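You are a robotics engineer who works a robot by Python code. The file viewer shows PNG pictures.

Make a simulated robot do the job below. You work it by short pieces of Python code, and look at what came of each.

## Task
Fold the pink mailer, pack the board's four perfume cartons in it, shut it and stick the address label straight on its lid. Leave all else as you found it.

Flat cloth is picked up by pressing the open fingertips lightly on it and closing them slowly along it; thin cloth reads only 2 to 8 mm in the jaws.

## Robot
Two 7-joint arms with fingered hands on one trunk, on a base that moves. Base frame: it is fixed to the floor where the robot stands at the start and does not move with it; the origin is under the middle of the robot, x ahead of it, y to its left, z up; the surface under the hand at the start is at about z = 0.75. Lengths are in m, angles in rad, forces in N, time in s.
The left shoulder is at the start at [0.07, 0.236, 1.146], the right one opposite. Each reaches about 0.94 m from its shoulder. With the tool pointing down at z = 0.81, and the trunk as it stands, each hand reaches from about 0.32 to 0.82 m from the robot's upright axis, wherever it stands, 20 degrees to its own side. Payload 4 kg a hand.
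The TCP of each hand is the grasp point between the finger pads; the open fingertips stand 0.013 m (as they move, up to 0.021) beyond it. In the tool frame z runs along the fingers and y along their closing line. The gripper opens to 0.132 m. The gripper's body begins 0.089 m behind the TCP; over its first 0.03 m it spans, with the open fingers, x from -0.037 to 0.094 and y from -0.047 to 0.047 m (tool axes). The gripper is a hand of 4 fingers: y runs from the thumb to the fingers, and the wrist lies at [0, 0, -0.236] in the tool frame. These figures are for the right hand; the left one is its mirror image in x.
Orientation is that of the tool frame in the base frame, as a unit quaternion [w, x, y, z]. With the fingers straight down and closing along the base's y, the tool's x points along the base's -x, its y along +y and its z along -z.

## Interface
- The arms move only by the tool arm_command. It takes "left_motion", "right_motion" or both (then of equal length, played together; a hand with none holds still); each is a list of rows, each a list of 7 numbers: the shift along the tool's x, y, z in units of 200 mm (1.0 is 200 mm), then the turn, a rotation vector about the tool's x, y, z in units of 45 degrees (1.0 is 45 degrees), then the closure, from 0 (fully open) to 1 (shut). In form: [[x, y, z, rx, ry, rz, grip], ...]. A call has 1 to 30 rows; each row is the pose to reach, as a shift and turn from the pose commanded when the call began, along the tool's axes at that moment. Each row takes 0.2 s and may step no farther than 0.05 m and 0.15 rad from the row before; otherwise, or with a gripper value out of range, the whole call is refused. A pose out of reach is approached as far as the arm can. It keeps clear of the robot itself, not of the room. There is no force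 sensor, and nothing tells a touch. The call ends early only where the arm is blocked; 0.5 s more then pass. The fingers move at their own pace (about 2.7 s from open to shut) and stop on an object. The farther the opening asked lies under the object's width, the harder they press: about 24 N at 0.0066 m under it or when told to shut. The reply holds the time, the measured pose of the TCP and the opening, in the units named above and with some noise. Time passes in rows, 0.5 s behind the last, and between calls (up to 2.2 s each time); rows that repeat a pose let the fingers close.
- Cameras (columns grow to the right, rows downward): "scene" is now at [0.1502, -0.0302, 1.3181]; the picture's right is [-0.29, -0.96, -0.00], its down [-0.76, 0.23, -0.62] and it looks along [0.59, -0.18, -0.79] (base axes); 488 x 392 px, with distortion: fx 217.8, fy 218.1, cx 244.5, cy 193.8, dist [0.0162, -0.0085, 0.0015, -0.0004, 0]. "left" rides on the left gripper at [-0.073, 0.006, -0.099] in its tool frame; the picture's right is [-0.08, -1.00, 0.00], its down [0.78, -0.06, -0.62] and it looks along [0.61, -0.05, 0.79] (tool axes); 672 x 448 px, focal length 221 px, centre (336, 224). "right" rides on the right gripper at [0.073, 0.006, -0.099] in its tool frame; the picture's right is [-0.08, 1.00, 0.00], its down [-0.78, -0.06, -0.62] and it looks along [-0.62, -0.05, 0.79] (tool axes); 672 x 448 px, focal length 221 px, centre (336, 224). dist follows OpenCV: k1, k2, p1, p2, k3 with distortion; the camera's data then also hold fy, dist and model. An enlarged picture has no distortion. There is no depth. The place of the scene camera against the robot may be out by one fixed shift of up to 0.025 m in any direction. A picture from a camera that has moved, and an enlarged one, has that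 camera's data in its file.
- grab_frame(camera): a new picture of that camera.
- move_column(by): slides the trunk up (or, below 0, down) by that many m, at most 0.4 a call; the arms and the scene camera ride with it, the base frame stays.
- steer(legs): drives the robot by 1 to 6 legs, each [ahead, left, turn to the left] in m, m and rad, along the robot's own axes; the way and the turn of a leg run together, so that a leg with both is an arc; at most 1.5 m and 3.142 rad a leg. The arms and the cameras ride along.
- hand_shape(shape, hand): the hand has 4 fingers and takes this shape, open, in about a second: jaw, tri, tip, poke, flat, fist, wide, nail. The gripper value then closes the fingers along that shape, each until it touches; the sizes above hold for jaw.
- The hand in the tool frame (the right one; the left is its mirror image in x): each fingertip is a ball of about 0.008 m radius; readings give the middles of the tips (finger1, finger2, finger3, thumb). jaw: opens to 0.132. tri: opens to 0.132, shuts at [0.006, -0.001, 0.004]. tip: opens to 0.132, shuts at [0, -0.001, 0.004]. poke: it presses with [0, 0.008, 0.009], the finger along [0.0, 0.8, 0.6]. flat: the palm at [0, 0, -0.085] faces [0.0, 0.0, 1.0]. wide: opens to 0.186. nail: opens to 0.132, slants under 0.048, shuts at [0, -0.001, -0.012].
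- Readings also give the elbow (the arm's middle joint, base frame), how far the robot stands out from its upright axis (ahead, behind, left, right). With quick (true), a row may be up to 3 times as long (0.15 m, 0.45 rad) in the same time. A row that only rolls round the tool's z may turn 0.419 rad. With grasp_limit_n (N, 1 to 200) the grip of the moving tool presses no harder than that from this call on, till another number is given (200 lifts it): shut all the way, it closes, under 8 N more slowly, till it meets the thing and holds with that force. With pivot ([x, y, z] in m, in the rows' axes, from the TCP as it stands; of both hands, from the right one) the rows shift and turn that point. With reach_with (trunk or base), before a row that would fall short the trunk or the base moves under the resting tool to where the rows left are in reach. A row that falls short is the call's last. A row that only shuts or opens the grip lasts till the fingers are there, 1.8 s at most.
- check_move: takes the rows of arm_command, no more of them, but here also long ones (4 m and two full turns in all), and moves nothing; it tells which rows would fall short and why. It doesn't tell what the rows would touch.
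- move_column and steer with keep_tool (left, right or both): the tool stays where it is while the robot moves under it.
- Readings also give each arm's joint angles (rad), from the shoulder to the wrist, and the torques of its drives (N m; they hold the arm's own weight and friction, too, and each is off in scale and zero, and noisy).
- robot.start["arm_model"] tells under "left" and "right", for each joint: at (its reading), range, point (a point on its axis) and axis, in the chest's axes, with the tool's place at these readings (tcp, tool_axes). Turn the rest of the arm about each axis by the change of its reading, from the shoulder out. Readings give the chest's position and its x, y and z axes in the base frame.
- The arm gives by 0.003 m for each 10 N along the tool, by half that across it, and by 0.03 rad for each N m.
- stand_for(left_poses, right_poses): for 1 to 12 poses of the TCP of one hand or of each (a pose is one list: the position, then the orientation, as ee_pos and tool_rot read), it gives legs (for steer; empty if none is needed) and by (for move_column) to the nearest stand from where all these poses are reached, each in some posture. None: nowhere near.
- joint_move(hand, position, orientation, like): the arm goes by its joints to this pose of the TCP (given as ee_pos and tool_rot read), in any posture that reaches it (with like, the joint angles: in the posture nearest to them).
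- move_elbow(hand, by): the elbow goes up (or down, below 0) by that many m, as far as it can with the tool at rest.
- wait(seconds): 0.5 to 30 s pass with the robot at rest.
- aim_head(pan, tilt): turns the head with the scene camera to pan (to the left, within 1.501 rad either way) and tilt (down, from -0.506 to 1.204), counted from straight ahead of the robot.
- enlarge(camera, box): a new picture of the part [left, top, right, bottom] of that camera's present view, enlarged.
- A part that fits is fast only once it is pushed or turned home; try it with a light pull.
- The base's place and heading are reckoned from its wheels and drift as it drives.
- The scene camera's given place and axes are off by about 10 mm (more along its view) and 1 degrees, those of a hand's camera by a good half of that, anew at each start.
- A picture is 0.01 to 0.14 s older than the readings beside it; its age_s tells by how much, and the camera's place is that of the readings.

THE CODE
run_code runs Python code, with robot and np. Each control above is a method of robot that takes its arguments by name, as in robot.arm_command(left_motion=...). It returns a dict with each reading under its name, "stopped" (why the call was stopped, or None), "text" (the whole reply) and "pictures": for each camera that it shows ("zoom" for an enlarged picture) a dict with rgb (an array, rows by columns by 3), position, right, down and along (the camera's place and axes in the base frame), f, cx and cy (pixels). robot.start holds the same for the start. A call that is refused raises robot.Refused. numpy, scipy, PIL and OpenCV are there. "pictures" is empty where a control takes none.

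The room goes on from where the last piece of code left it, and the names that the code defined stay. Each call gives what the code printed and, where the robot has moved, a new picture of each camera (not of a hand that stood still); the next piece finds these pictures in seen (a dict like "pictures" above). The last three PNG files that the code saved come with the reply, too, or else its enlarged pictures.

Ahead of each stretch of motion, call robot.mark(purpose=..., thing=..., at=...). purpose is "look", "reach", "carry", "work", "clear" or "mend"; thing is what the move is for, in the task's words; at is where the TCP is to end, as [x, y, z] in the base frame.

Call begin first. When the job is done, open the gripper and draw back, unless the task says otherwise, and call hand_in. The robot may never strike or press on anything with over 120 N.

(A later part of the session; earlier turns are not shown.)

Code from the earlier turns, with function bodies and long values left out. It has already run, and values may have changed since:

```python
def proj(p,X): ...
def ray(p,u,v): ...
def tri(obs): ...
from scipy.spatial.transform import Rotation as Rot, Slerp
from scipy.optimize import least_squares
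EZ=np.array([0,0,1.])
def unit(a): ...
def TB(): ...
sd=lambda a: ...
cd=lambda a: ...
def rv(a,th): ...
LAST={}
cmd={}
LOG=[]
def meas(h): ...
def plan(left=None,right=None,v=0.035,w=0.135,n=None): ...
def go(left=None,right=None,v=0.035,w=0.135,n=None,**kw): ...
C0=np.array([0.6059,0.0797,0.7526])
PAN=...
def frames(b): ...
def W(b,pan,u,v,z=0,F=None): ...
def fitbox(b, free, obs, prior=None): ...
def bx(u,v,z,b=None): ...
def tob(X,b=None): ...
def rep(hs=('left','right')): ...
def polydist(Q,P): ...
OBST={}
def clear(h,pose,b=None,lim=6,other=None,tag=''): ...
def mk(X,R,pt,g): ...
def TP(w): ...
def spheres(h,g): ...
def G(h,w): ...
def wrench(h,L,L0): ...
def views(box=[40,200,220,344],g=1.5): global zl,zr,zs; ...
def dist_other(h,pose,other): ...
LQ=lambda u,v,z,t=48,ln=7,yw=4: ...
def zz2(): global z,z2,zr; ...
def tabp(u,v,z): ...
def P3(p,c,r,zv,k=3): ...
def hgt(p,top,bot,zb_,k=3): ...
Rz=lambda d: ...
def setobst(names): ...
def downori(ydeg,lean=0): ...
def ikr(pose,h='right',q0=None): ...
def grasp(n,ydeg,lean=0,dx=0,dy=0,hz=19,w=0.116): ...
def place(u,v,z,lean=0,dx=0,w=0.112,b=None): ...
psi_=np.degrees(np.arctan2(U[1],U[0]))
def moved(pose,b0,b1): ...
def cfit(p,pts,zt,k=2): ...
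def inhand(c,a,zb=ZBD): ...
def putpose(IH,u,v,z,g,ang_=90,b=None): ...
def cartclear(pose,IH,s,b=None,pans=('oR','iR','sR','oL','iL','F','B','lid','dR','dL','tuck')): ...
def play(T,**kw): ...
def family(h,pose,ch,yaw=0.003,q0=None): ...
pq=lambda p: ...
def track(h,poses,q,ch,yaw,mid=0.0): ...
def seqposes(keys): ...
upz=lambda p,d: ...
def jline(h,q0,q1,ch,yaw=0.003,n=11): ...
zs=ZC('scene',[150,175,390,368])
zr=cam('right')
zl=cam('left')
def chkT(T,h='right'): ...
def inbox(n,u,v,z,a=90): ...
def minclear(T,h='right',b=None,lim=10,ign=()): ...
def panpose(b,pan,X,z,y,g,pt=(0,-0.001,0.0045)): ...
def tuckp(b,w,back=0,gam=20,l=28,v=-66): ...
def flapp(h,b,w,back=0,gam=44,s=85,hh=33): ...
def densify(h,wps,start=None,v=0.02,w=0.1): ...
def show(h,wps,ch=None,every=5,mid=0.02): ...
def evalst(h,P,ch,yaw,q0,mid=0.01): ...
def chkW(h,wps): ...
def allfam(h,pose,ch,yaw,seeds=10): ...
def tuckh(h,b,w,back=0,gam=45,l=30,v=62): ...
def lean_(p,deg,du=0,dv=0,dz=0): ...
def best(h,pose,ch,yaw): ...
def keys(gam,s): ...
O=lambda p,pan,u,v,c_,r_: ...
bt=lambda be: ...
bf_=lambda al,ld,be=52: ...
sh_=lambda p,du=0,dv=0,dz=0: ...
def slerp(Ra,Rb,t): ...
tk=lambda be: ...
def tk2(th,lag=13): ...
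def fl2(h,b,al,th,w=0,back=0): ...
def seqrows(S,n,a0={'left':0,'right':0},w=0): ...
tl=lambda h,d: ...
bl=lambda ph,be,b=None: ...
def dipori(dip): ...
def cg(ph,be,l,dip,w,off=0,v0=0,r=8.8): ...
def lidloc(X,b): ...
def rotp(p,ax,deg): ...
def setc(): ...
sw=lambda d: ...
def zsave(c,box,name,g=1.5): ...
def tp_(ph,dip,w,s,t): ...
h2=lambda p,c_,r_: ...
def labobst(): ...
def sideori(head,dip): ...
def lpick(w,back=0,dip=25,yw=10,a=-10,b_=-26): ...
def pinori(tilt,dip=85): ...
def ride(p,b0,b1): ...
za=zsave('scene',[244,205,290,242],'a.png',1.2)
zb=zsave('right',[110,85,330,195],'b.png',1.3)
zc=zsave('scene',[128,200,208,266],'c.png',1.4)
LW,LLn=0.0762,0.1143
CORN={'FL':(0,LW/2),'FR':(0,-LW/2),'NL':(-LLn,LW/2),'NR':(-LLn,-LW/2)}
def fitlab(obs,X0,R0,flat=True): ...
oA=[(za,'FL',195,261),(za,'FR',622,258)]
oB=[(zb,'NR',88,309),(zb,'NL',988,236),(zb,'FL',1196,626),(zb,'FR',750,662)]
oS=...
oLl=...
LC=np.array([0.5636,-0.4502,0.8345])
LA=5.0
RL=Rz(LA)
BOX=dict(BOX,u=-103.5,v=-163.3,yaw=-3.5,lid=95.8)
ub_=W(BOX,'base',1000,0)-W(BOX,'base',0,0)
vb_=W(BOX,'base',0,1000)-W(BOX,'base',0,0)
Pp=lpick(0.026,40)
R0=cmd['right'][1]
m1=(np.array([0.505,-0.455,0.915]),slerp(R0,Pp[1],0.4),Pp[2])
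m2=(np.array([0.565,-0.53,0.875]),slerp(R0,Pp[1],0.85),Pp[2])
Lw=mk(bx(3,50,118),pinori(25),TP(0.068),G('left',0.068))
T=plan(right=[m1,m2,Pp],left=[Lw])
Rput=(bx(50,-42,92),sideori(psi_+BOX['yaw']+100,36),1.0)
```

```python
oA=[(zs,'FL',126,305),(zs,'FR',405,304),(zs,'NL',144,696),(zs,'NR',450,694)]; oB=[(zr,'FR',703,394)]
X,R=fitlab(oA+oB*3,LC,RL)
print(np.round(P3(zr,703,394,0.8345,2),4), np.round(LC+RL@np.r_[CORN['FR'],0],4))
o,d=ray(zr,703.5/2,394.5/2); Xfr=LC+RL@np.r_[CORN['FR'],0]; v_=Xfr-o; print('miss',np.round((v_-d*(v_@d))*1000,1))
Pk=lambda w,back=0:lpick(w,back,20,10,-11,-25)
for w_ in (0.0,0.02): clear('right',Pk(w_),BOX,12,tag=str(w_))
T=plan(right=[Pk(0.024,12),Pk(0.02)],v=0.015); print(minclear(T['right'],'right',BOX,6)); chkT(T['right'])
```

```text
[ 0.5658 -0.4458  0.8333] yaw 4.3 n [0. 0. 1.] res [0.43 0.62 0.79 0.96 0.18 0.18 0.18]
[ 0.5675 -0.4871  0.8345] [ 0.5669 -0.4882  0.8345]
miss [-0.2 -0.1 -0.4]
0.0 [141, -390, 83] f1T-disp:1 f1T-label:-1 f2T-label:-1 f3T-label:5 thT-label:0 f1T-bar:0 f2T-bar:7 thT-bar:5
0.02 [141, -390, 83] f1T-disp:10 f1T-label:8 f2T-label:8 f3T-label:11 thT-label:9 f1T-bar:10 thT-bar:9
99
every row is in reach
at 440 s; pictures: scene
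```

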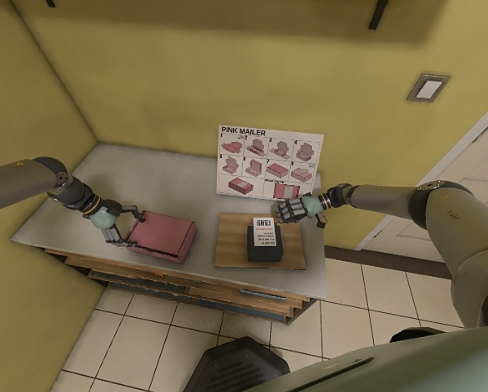

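```python
LC=np.array([0.5642,-0.4486,0.8342]); LA=4.8; RL=Rz(LA); labobst()
T=plan(right=[Pk(0.024,12),Pk(0.02)],v=0.015)
q=T['right'][-1]; T['right']+=[(q[0],q[1],G('right',0.01)),(q[0],q[1],1.0)]
robot.mark(purpose='reach',thing='address label',at=q[0].tolist())
Lref=LOG[-1]; play(T,grasp_limit_n=14); rep(); print(wrench('right',LOG[-1],Lref)[2])
views([244,196,314,252])
```

```text
left t=442.5 tcp(box) [-39.7  49.7 118.1] err [ 1.5 -0.4 -0. ] rot [-0.   -0.09 -0.12] w 0.0687 elb [0.188 0.069 1.303] q [ 1.41  0.5  -2.06  0.98 -0.88  0.61 -1.47]
   tool [[-23.4, 42.1, 4.6], [0.1, 42.8, 5.4], [23.5, 41.8, 6.2], [-0.3, -44.0, 3.8]]
   box [[-81.1, 67.5, 100.7], [-81.8, 45.9, 109.8], [-80.8, 24.4, 119.1], [4.5, 49.9, 118.1]] tq [26.04, 1.71, 7.63, -0.98, 0.25, 0.44, 0.28]
right t=442.5 tcp(box) [ 141.  -389.5   82.8] err [-0.7 -0.9 -0.2] rot [0.02 0.08 0.12] w 0.0 elb [ 0.377 -0.745  1.187] q [ 0.87  0.76 -1.84  0.76  0.14  1.25  0.86]
   tool [[22.9, 8.8, 4.8], [-0.4, 7.8, 5.5], [-23.1, 5.6, 4.0], [0.2, -7.2, 2.7]]
   box [[117.1, -392.4, 89.5], [138.1, -382.3, 88.3], [159.6, -374.6, 86.7], [140.8, -389.5, 75.1]] tq [15.36, 7.89, 3.55, -1.12, 0.67, 0.16, -0.06]
[ 0.1 -0.9  2.2]
at 442 s; pictures: scene, right, s.png, r.png, l.png
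```

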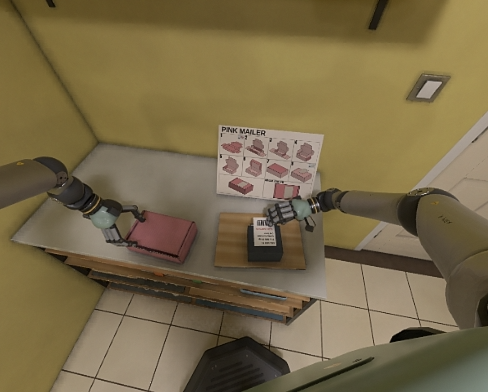

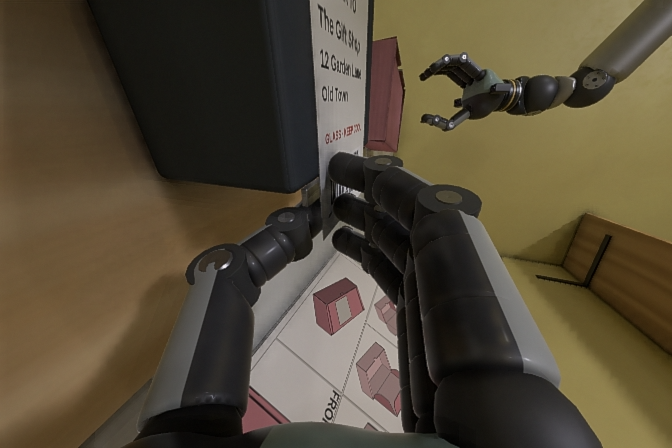

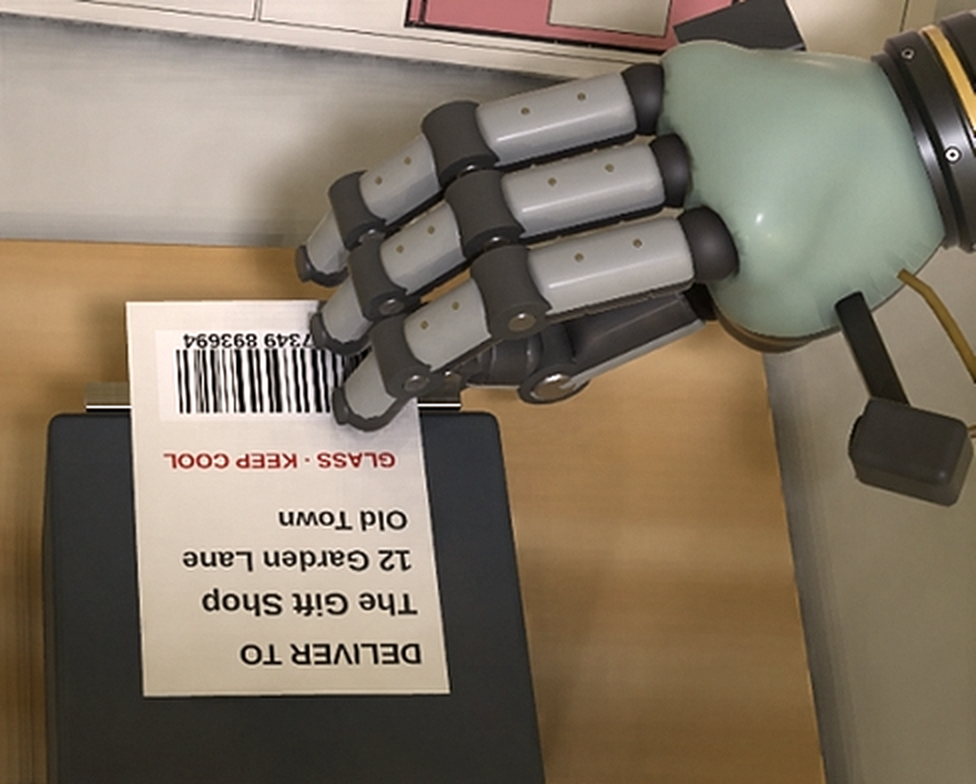

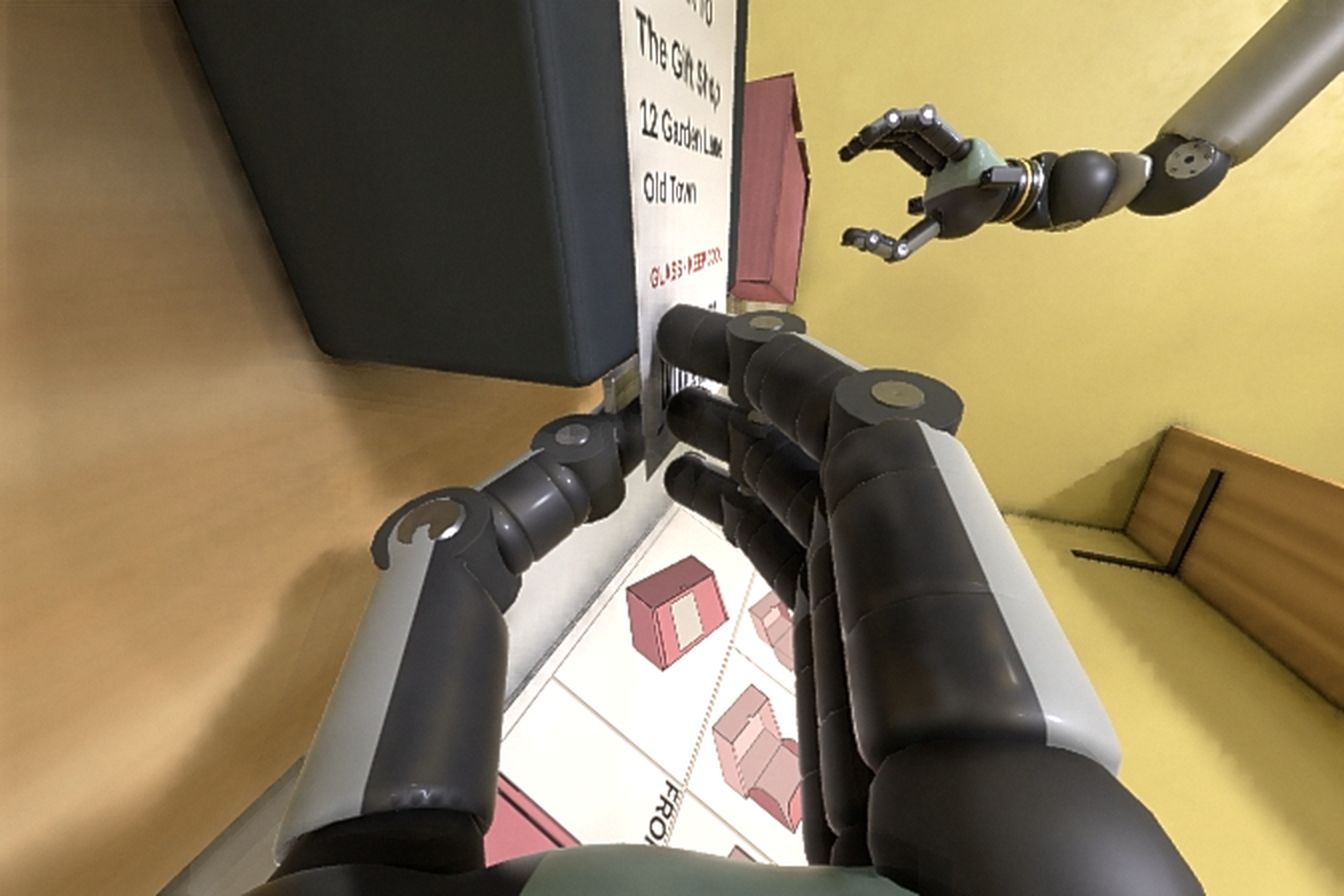

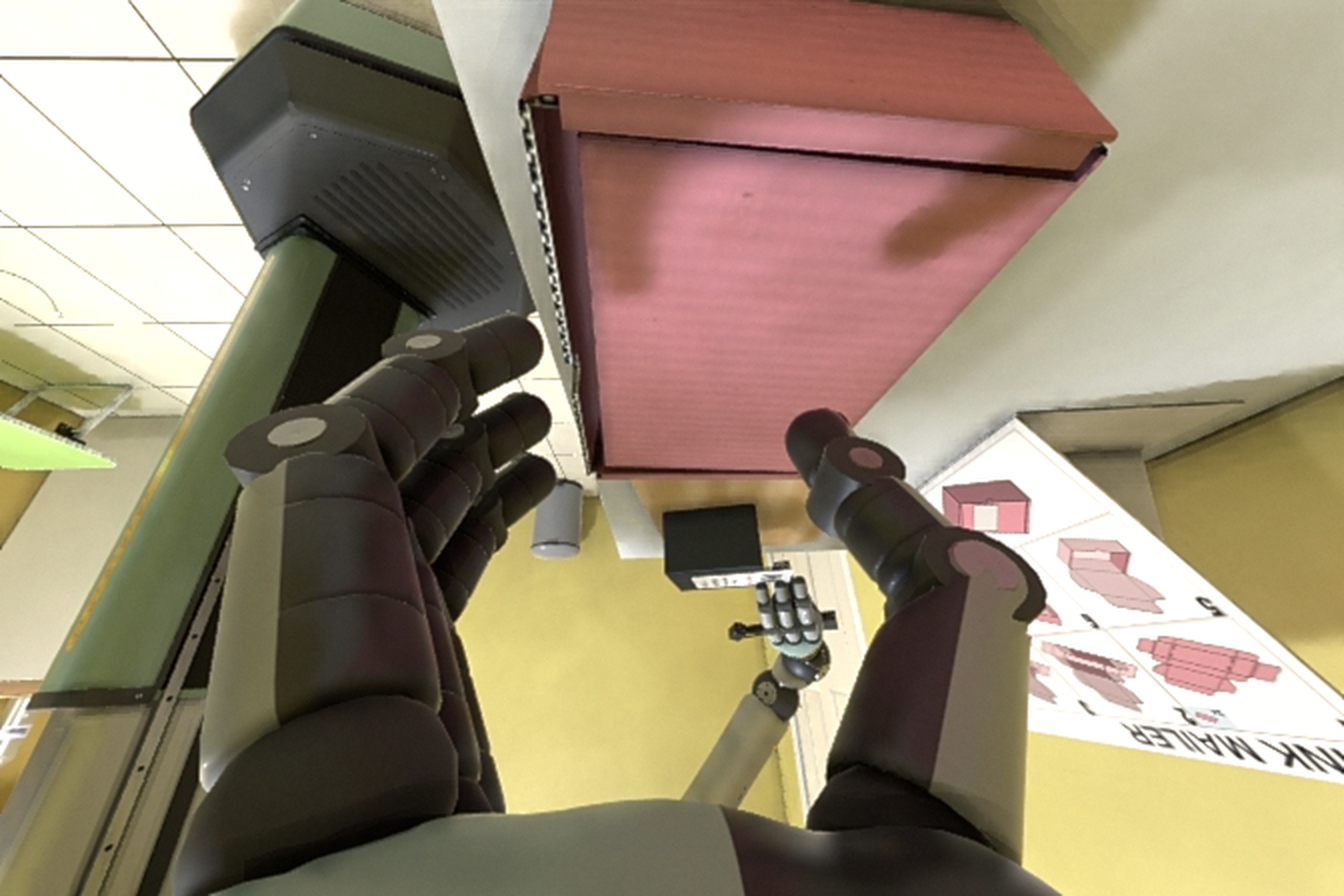

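```python
p0=tuple(cmd['right']); av=RL[:,0]
u1=(p0[0]+av*0.004+EZ*0.008,p0[1],1.0,0.005); u2=(p0[0]+av*0.008+EZ*0.035,p0[1],1.0,0.012)
robot.mark(purpose='work',thing='address label',at=u2[0].tolist())
go(right=[u1,u2]); rep(); print(wrench('right',LOG[-1],Lref)[2])
views([244,190,314,246])
```

```text
left t=444.1 tcp(box) [-38.6  50.1 117.8] err [ 2.6 -0.1 -0.3] rot [-0.   -0.09 -0.12] w 0.0687 elb [0.187 0.067 1.305] q [ 1.41  0.49 -2.06  0.97 -0.89  0.61 -1.47]
   tool [[-23.4, 42.1, 4.6], [0.1, 42.8, 5.4], [23.5, 41.8, 6.2], [-0.3, -44.0, 3.8]]
   box [[-80.1, 67.9, 100.4], [-80.8, 46.3, 109.5], [-79.8, 24.8, 118.8], [5.5, 50.3, 117.8]] tq [25.87, 1.93, 7.79, -0.69, 0.21, 0.38, 0.26]
right t=444.1 tcp(box) [ 149.5 -386.7  117.8] err [ 0.2 -0.2 -0.2] rot [-0.13  0.04  0.12] w 0.0 elb [ 0.383 -0.767  1.214] q [ 0.96  0.84 -1.89  0.91  0.1   1.2   0.88]
   tool [[22.7, 3.1, 4.1], [0.2, 8.7, 6.0], [-22.9, 1.0, 2.0], [0.4, -5.6, 2.0]]
   box [[126.9, -391.8, 119.3], [145.7, -379.0, 123.9], [169.4, -375.0, 118.0], [149.2, -386.9, 111.9]] tq [16.92, 7.64, 4.96, -0.74, 0.9, 0.49, -0.04]
[-0.1 -1.6 -0.5]
at 444 s; pictures: scene, right, s.png, r.png, l.png
```

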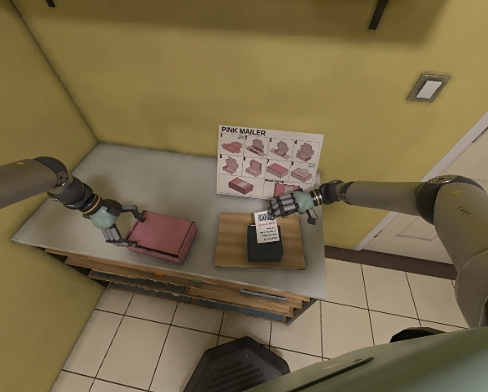

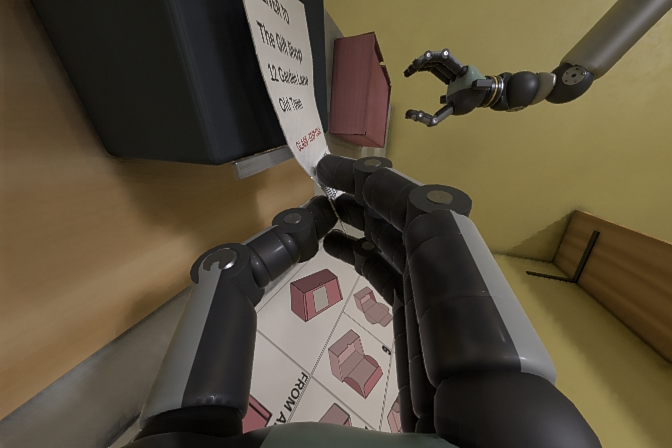

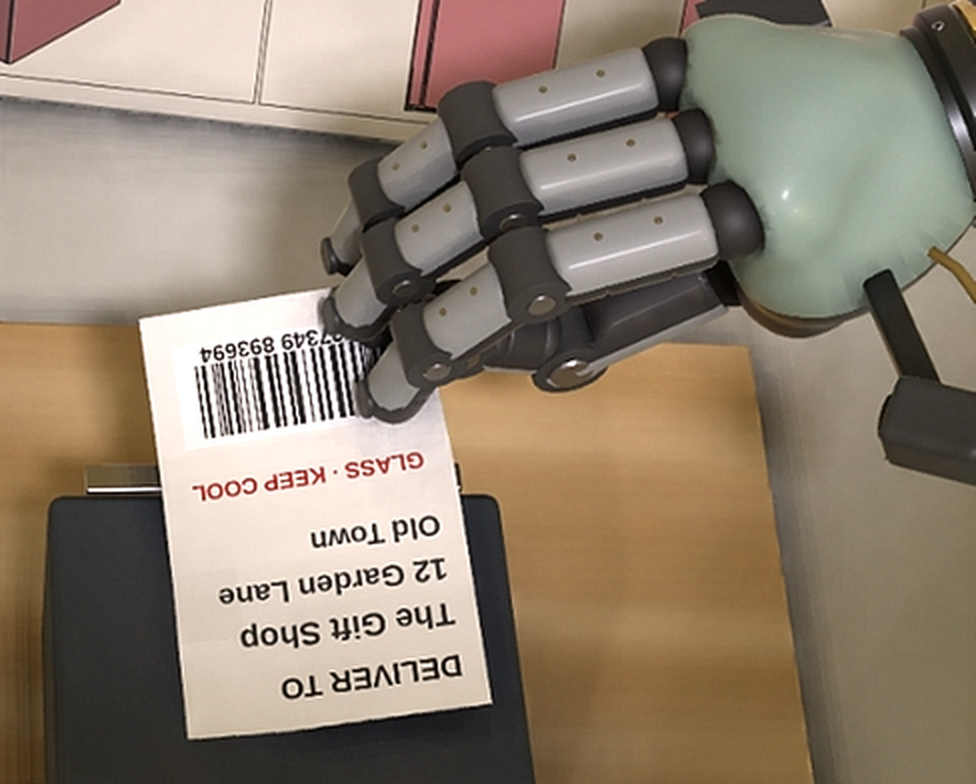

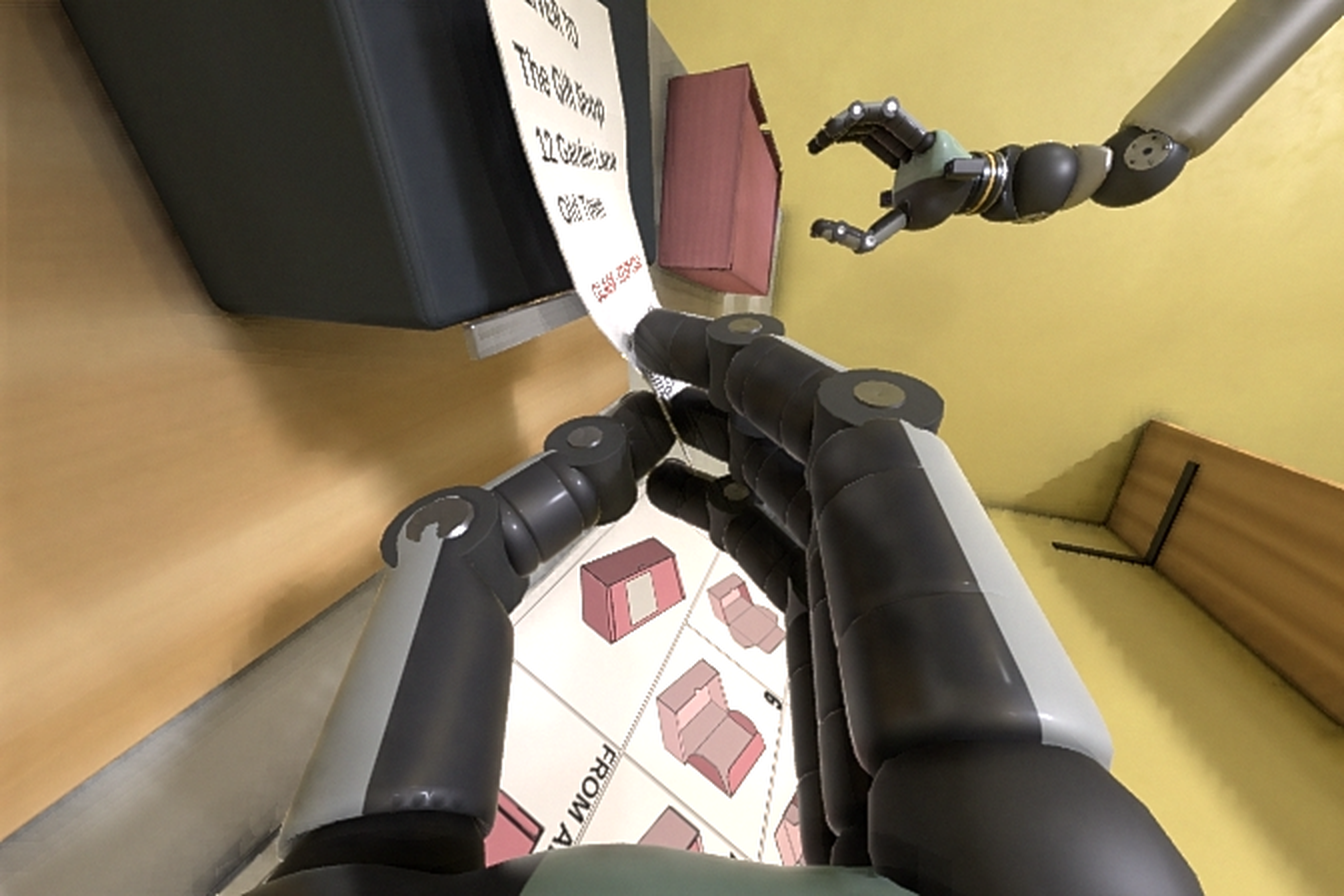

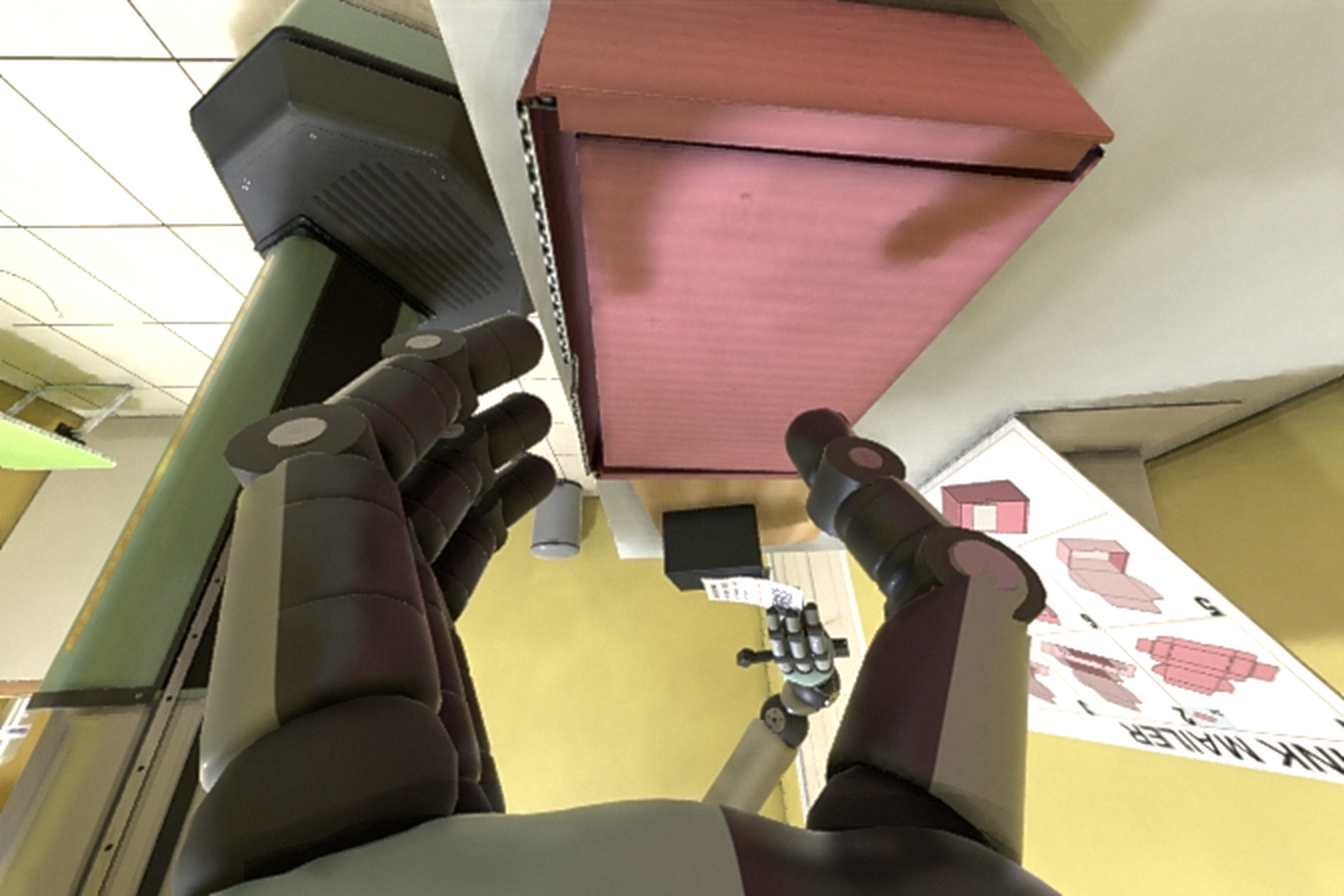

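```python
u3=(cmd['right'][0]+EZ*0.06+np.array([-0.012,0.01,0]),cmd['right'][1],1.0)
T=plan(right=[u3],v=0.02)
if chkT(T['right']):
    robot.mark(purpose='carry',thing='address label',at=u3[0].tolist())
    play(T); rep()
views([240,180,320,244])
zd=zsave('left',[320,260,460,370],'l.png',1.3)
```

```text
every row is in reach
left t=445.4 tcp(box) [-39.   49.8 117.9] err [ 2.2 -0.4 -0.2] rot [-0.   -0.09 -0.12] w 0.0687 elb [0.187 0.067 1.305] q [ 1.41  0.49 -2.06  0.97 -0.89  0.61 -1.47]
   tool [[-23.4, 42.1, 4.6], [0.1, 42.8, 5.4], [23.5, 41.8, 6.2], [-0.3, -44.0, 3.8]]
   box [[-80.5, 67.7, 100.5], [-81.1, 46.0, 109.6], [-80.1, 24.5, 118.9], [5.2, 50.0, 117.9]] tq [25.63, 1.69, 7.96, -0.5, 0.23, 0.46, 0.29]
right t=445.4 tcp(box) [ 137.  -379.4  177.6] err [ 1.1 -0.7 -0.4] rot [-0.09 -0.14 -0.01] w 0.0 elb [ 0.38  -0.806  1.267] q [ 1.13  1.   -1.96  1.22  0.02  1.07  0.87]
   tool [[22.7, 3.1, 4.1], [0.2, 8.7, 6.0], [-22.9, 1.0, 2.0], [0.4, -5.6, 2.0]]
   box [[114.3, -384.4, 179.1], [133.2, -371.6, 183.7], [156.8, -367.7, 177.9], [136.6, -379.6, 171.7]] tq [15.84, 5.82, 5.96, 0.17, 0.96, 0.64, -0.05]
at 445 s; pictures: scene, right, s.png, r.png, l.png
```

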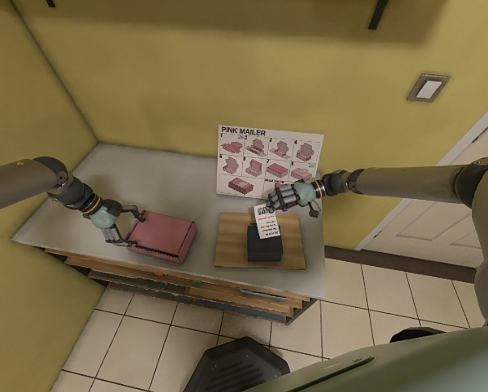

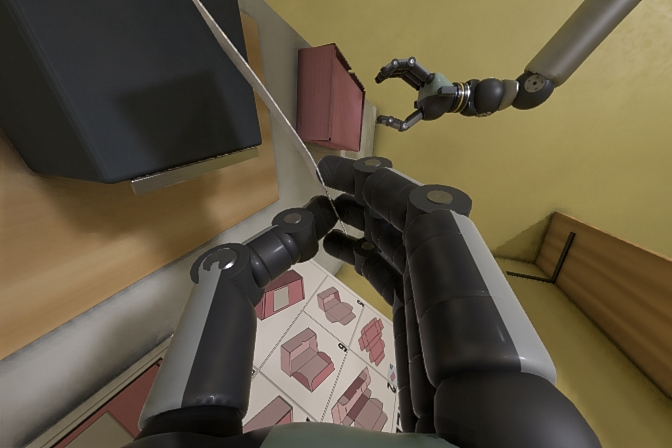

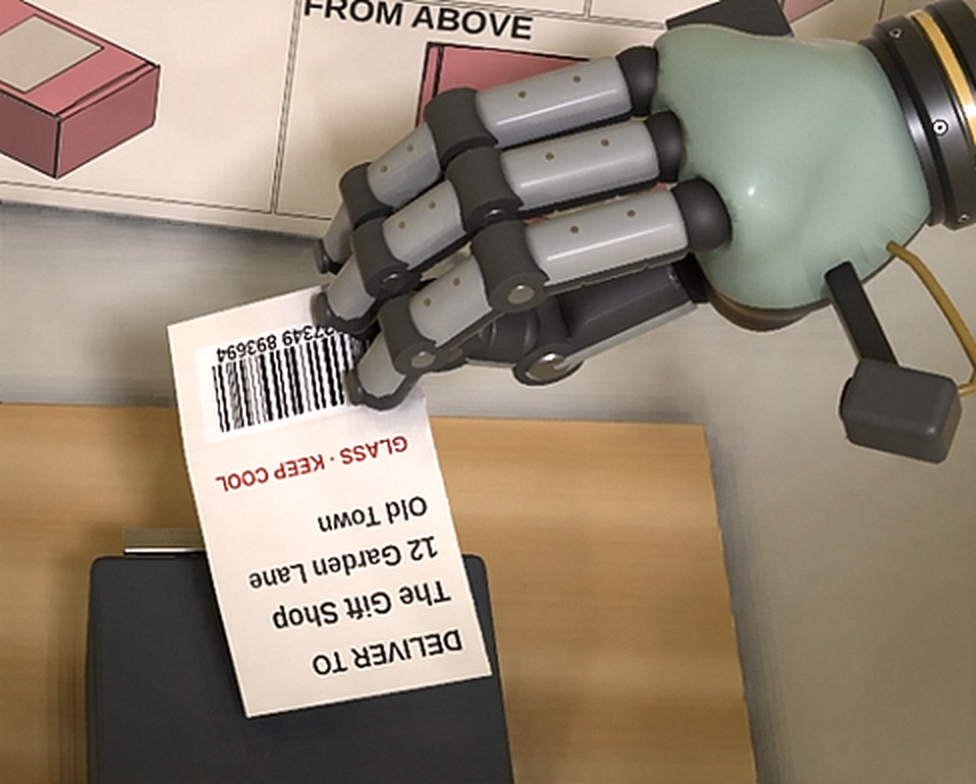

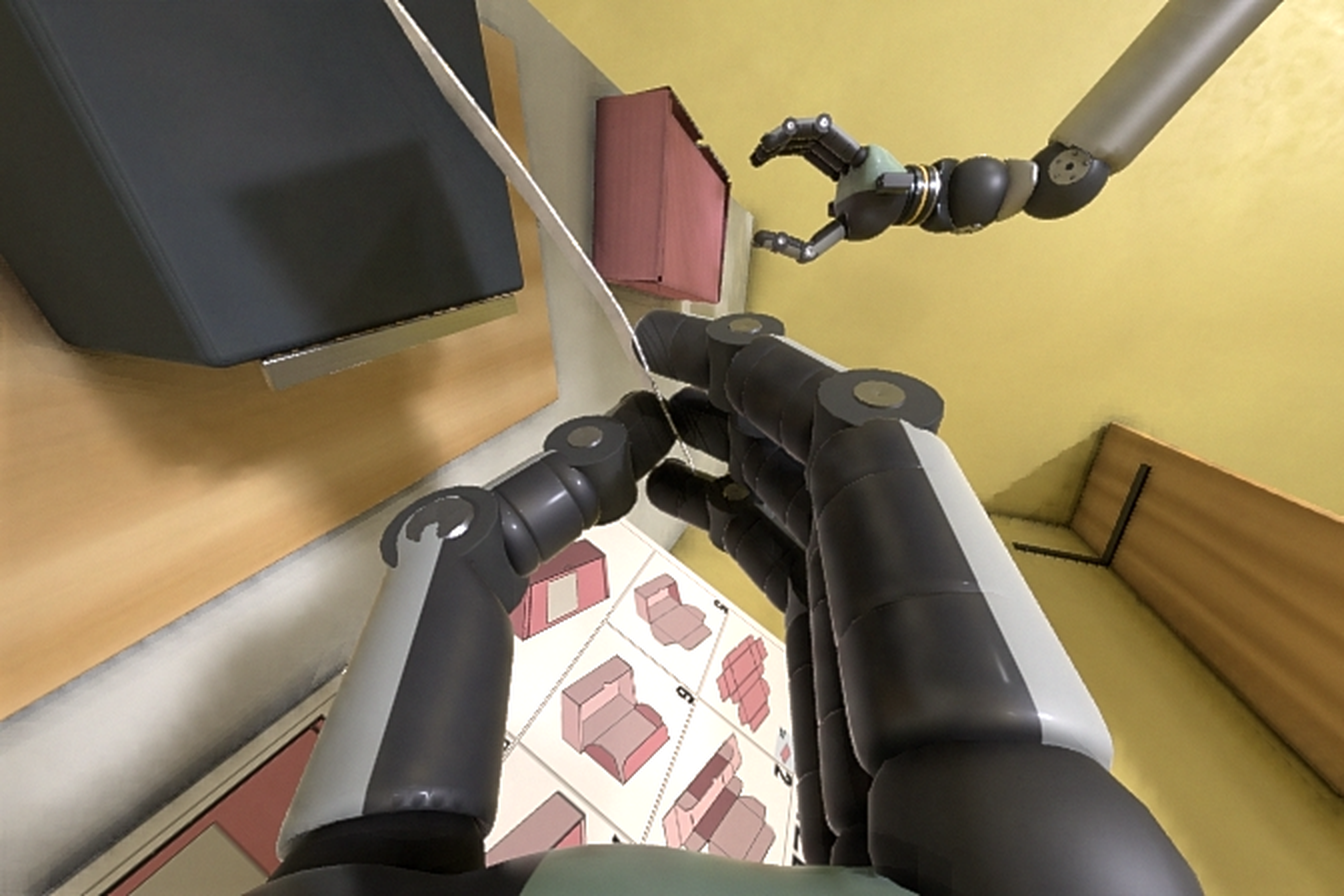

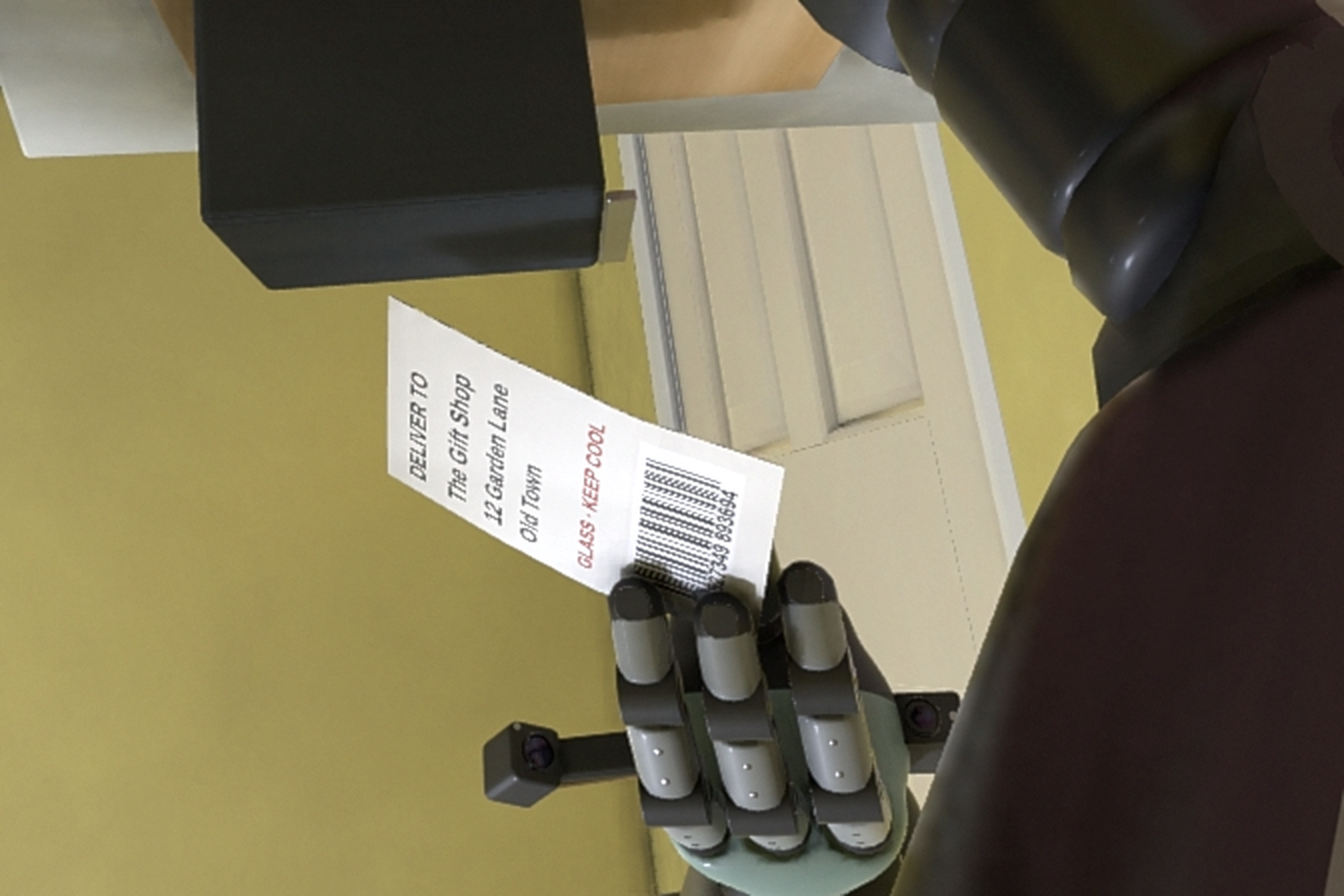

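```python
p,R=meas('right'); CT={}
for nme,a_,b_ in (('FL',(167,326),(785,467)),('NL',(247,717),(388,295)),('NR',(491,675),(389,473))):
    X,e=tri([h2(zs,*a_),h2(zd,*b_)]); CT[nme]=X; print(nme,np.round(X,4),np.round(e,4),'tool',np.round(R.T@(X-p)*1000,1))
wv=CT['NL']-CT['NR']; lv=CT['FL']-CT['NL']; print('width',np.linalg.norm(wv),np.round(unit(wv),3),'len',np.linalg.norm(lv),np.round(unit(lv),3),'dot',unit(wv)@unit(lv))
print('tool: width dir',np.round(R.T@unit(wv),3),'len dir',np.round(R.T@unit(lv),3))
X,Rl=fitlab([(zs,'FL',167,326),(zs,'NL',247,717),(zs,'NR',491,675),(zd,'FL',785,467),(zd,'NL',388,295),(zd,'NR',389,473)],CT['FL']-wv/2,np.c_[unit(lv),unit(wv-unit(lv)*(wv@unit(lv))),np.cross(unit(lv),unit(wv-unit(lv)*(wv@unit(lv))))],flat=False)
print('pinch in label',np.round(Rl.T@(p+R@[0,0.0015,0.004]-X)*1000,1))
```

```text
FL [ 0.5652 -0.407   0.9027] [0.0018 0.0018] tool [-27.1  -6.6  62.2]
NL [ 0.4691 -0.4362  0.8507] [0.0019 0.0019] tool [ 73.4 -56.5  76.6]
NR [ 0.4655 -0.4988  0.8932] [0.0016 0.0016] tool [ 92.8 -37.1   5.9]
width 0.07576308451142164 [ 0.048  0.827 -0.561] len 0.11309025129875853 [0.85  0.258 0.46 ] dot -0.003263754743555445
tool: width dir [-0.257 -0.256  0.932] len dir [-0.888  0.441 -0.127]
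[ 0.5634 -0.4375  0.9236] yaw 17.5 n [-0.528  0.497  0.689] res [0.67 0.97 0.78 0.81 0.29 0.38]
pinch in label [-13.6 -26.1  -2.7]
at 445 s; pictures: none, as the robot has not moved
```

```python
p,R=meas('right')
w_t=unit(R.T@(CT['NL']-CT['NR'])); l_t=R.T@(CT['FL']-CT['NL']); l_t=unit(l_t-w_t*(l_t@w_t)); RLt=np.c_[l_t,w_t,np.cross(l_t,w_t)]
E_t=R.T@((CT['NL']+CT['NR'])/2-p)     # free edge centre in the tool frame
print(np.round(RLt.T@E_t*1000,1))
OBST.pop('label',None)
ZL=lambda u_:tob(W(BOX,'lid',131.5+(tob(W(BOX,'B',131.5,0))[0]-u_),0,-2))[2]
print('lid',np.round(tob(W(BOX,'lid',266,0,-2)),1),np.round(tob(W(BOX,'lid',131.5,0,-2)),1))
def labori(psi,roll=0,yaw=0):
    l=ub_*cd(psi)+EZ*sd(psi); Rw=np.c_[l,vb_,np.cross(l,vb_)]
    return Rz(yaw)@rv(ub_,np.radians(-roll))@Rw@RLt.T
UE=-50.5; VE=-20
def edgepose(psi,h,du=0,dv=0,roll=0,yaw=0):
    R=labori(psi,roll,yaw); return (bx(UE+du,VE+dv,ZL(UE)+h)-R@E_t,R,1.0)
Pa=edgepose(48,8); Pb=(bx(20,-47,112),labori(68),1.0)
for q in (Pa,Pb): clear('right',q,BOX,25); print(np.round(q[1][:,2],2),np.round(q[0]-0.236*q[1][:,2],3))
def pinpose(u_,v_,h,tilt=25,dip=62,w=0.068): return mk(bx(u_,v_,ZL(u_)+10+h),pinori(tilt,dip),TP(w),G('left',w))
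Lp=pinpose(-42,-16,0); clear('left',Lp,BOX,20); print(dist_other('left',Lp,Pb))
chs=np.array(LAST['chest position'])
for dz in (0,-0.08,-0.14,-0.2):
    c_=chs+EZ*dz; o=[best('right',q,c_,0.355) for q in (Pa,Pb,tuple(cmd['right']))]
    print(dz,[(round(float(m),2),None if el is None else np.round(el,2)) for m,q,el in o],'L',round(float(best('left',Lp,c_,0.355)[0]),2))
```

```text
[-99.6  29.1   5.3]
lid [-61.2  -0.   58.3] [73.2  0.  62.8]
 [20, -49, 137] thm-lid:18 thp-eBR:22 thp-dR:21 thp-oR:19 palm-oR:25 thp-sR:19 palm-sR:25 thp-iR:19 wrist-disp:-7 wrist-bar:-1
[-0.17  0.98  0.14] [ 0.536 -0.353  0.858]
 [20, -47, 112] thm-B:8 palm-B:22 thm-lid:5 thp-eBR:12 palm-eBR:21 thp-dR:9 thp-oR:9 palm-oR:16 thp-sR:8 palm-sR:16 thp-iR:8 palm-iR:22 wrist-disp:-2 wrist-bar:2
[-0.19  0.98  0.01] [ 0.542 -0.352  0.862]
 [-83, -23, 53] thT-lid:1 thT-tuck:13
(np.float64(42.55768841214553), 'thd', 'f1T')
0 [(-9.0, None), (-9.0, None), (0.49, array([ 0.37, -0.79,  1.21]))] L 0.83
-0.08 [(0.41, array([ 0.36, -0.6 ,  1.05])), (0.41, array([ 0.37, -0.6 ,  1.06])), (0.53, array([ 0.35, -0.83,  1.17]))] L 0.75
-0.14 [(0.53, array([ 0.38, -0.64,  1.01])), (0.54, array([ 0.39, -0.63,  1.03])), (0.55, array([ 0.35, -0.85,  1.13]))] L 0.63
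-0.2 [(0.62, array([ 0.4 , -0.66,  0.98])), (0.62, array([ 0.41, -0.66,  0.99])), (0.55, array([ 0.34, -0.86,  1.1 ]))] L 0.54
at 445 s; pictures: none, as the robot has not moved
```

```python
from scipy.integrate import solve_ivp
from scipy.optimize import brentq
def elast(th0,psic,Lf=84.,Lr=15.6):
    if psic-th0<0.01: return (Lf+Lr)*cd(th0),(Lf+Lr)*sd(th0)
    f=lambda P:solve_ivp(lambda s,y:[y[1],P*np.cos(y[0]),np.cos(y[0]),np.sin(y[0])],[0,1],[np.radians(th0),0,0,0],rtol=1e-7).y[:,-1]
    P=brentq(lambda P:f(P)[0]-np.radians(psic),0,6); y=f(P); return Lf*y[2]+Lr*cd(psic),Lf*y[3]+Lr*sd(psic)
PIN_t=E_t+RLt@np.array([0.0996,0,0])     # point on the label's centre line level with the pinch
def bentpose(th0,psic,off=3,du=0,dv=0,dz=0,yaw=0,roll=0):
    a,h=elast(th0,psic); R=labori(psic+off,roll,yaw); return (bx(UE+a+du,VE+dv,ZL(UE)+h+dz)-R@PIN_t,R,1.0)
LAY=[(58,58),(45,66),(30,75),(15,83),(4,88)]
for th0,ps in LAY:
    q=bentpose(th0,ps); print(th0,ps,np.round(elast(th0,ps),1),np.round(q[0]-0.236*q[1][:,2],3)); clear('right',q,BOX,28)
Lp=pinpose(-42,-16,0); print(dist_other('left',Lp,bentpose(4,88)))
for dz in (0,-0.06,-0.1):
    c_=chs+EZ*dz; o=[best('right',q,c_,0.355) for q in (bentpose(58,58),bentpose(4,88))]
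    print(dz,[(round(float(m),2),None if el is None else np.round(el,2)) for m,q,el in o])
```

```text
58 58 [52.8 84.5] [ 0.528 -0.352  0.88 ]
 [7, -49, 141] wrist-disp:8 wrist-bar:13
45 66 [57.5 80.2] [ 0.534 -0.353  0.888]
 [12, -49, 137] wrist-disp:14 wrist-bar:18
30 75 [61.1 73.4] [ 0.537 -0.353  0.896]
 [16, -49, 131] wrist-disp:20 wrist-bar:23
15 83 [63.3 64.6] [ 0.536 -0.353  0.899]
 [18, -49, 123] wrist-disp:23 wrist-bar:26
4 88 [64.2 56.9] [ 0.535 -0.353  0.899]
 [19, -49, 116] thm-B:28 thm-lid:28 wrist-disp:23 wrist-bar:26
(np.float64(45.80971925396468), 'thd', 'f1T')
0 [(0.22, array([ 0.34, -0.55,  1.11])), (0.31, array([ 0.36, -0.57,  1.13]))]
-0.06 [(0.43, array([ 0.37, -0.61,  1.07])), (0.47, array([ 0.38, -0.62,  1.09]))]
-0.1 [(0.51, array([ 0.38, -0.63,  1.05])), (0.54, array([ 0.4 , -0.64,  1.07]))]
at 445 s; pictures: none, as the robot has not moved
```

```python
LPTS=np.array([E_t+RLt@np.array([a,b_,0]) for a in np.linspace(0,LLn,7) for b_ in np.linspace(-LW/2,LW/2,5)])
def labclear(pose,other=None):
    Xw=pose[0]+LPTS@pose[1].T; Xt=(Xw-C0)@TB()*1000; F=frames(BOX); o=[]
    for n in ('lid','oR','sR','F','B'):
        Q=(np.c_[Xt,np.ones(len(Xt))]@np.linalg.inv(F[n]).T)[:,:3]; o.append((round(float(polydist(Q,PAN[n][3]).min())),n))
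    for n,(c,R_,hs) in OBST.items():
        q=np.abs((Xw-c)@R_)*1000-hs; o.append((round(float(np.linalg.norm(np.maximum(q,0),axis=1).min())),n))
    if other is not None:
        n2,X2,r2=spheres('left',other[2]); X2=other[0]+X2@other[1].T; o.append((round(float((np.linalg.norm(Xw[:,None]-X2[None],axis=-1)*1000-r2).min())),'L'))
    return min(o)
Hv=bentpose(64,64,off=0,dz=14); R0=cmd['right'][1]
c1=(bx(95,-290,198),slerp(R0,Hv[1],0.25),1.0); c2=(bx(25,-130,200),slerp(R0,Hv[1],0.7),1.0); c3=sh_(Hv,0,-12,20)
Lw=pinpose(-52,48,32)
T=plan(right=[c1,c2,c3,Hv],left=[Lw],v=0.03,w=0.11)
print(len(T['right']),[labclear(a,b_) for a,b_ in zip(T['right'],T['left'])])
for h in T: print(h,minclear(T[h],h,BOX,22)); chkT(T[h],h)
chkW('right',[c1,c2,c3,Hv]+[bentpose(*x) for x in ((64,64),(48,72),(30,80),(15,86),(4,90))]);
```

```text
14 [(20, 'disp'), (25, 'disp'), (43, 'disp'), (60, 'disp'), (69, 'disp'), (84, 'disp'), (75, 'oR'), (54, 'oR'), (45, 'oR'), (49, 'sR'), (44, 'lid'), (38, 'lid'), (27, 'lid'), (14, 'lid')]
left 99
every row is in reach
right 99
every row is in reach
right every row is in reach
right fingertips at the last pose, as now bent (base frame): [[0.481, -0.123, 0.849], [0.484, -0.118, 0.872], [0.5, -0.116, 0.89], [0.497, -0.12, 0.867]]
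at 445 s; pictures: scene
```

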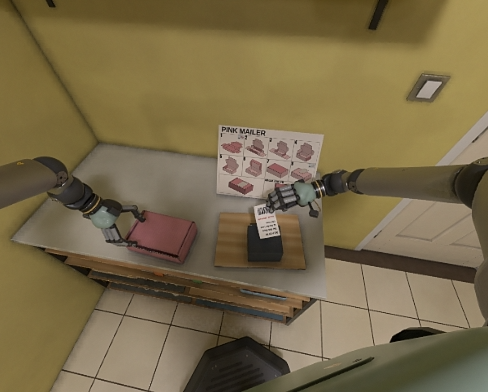

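```python
robot.mark(purpose='carry',thing='address label',at=Hv[0].tolist())
play(T); rep()
views([118,185,218,265])
```

```text
left t=449.3 tcp(box) [-93.2  40.5  85. ] err [-0.5 -0.3 -0.1] rot [-0.45 -0.12 -0.23] w 0.0687 elb [0.049 0.146 1.27 ] q [ 1.17  0.94 -1.88  1.48 -0.42  0.23 -1.46]
   tool [[-23.4, 42.1, 4.6], [0.1, 42.8, 5.4], [23.5, 41.8, 6.2], [-0.3, -44.0, 3.8]]
   box [[-128.1, 51.5, 53.3], [-128.4, 29.8, 62.5], [-127.3, 8.6, 72.3], [-52.5, 48.0, 100.6]] tq [19.01, 5.46, 9.88, 2.09, 1.05, 0.3, 0.3]
right t=449.3 tcp(box) [ -2.3 -49.4 160.2] err [-0.2 -0.3  0.3] rot [-0.12  0.31  0.07] w 0.0 elb [ 0.356 -0.58   1.125] q [ 0.8   0.25 -1.72  0.79  0.46  0.89  0.46]
   tool [[22.7, 3.1, 4.1], [-0.7, 8.0, 5.6], [-22.9, 1.0, 2.0], [0.4, -5.6, 2.0]]
   box [[-22.2, -52.2, 148.5], [-8.5, -46.0, 167.1], [13.2, -41.8, 175.4], [-0.1, -46.2, 155.7]] tq [18.48, -1.05, 4.97, 2.31, 1.5, 0.4, -0.02]
at 449 s; pictures: scene, right, left, s.png, r.png, l.png
```

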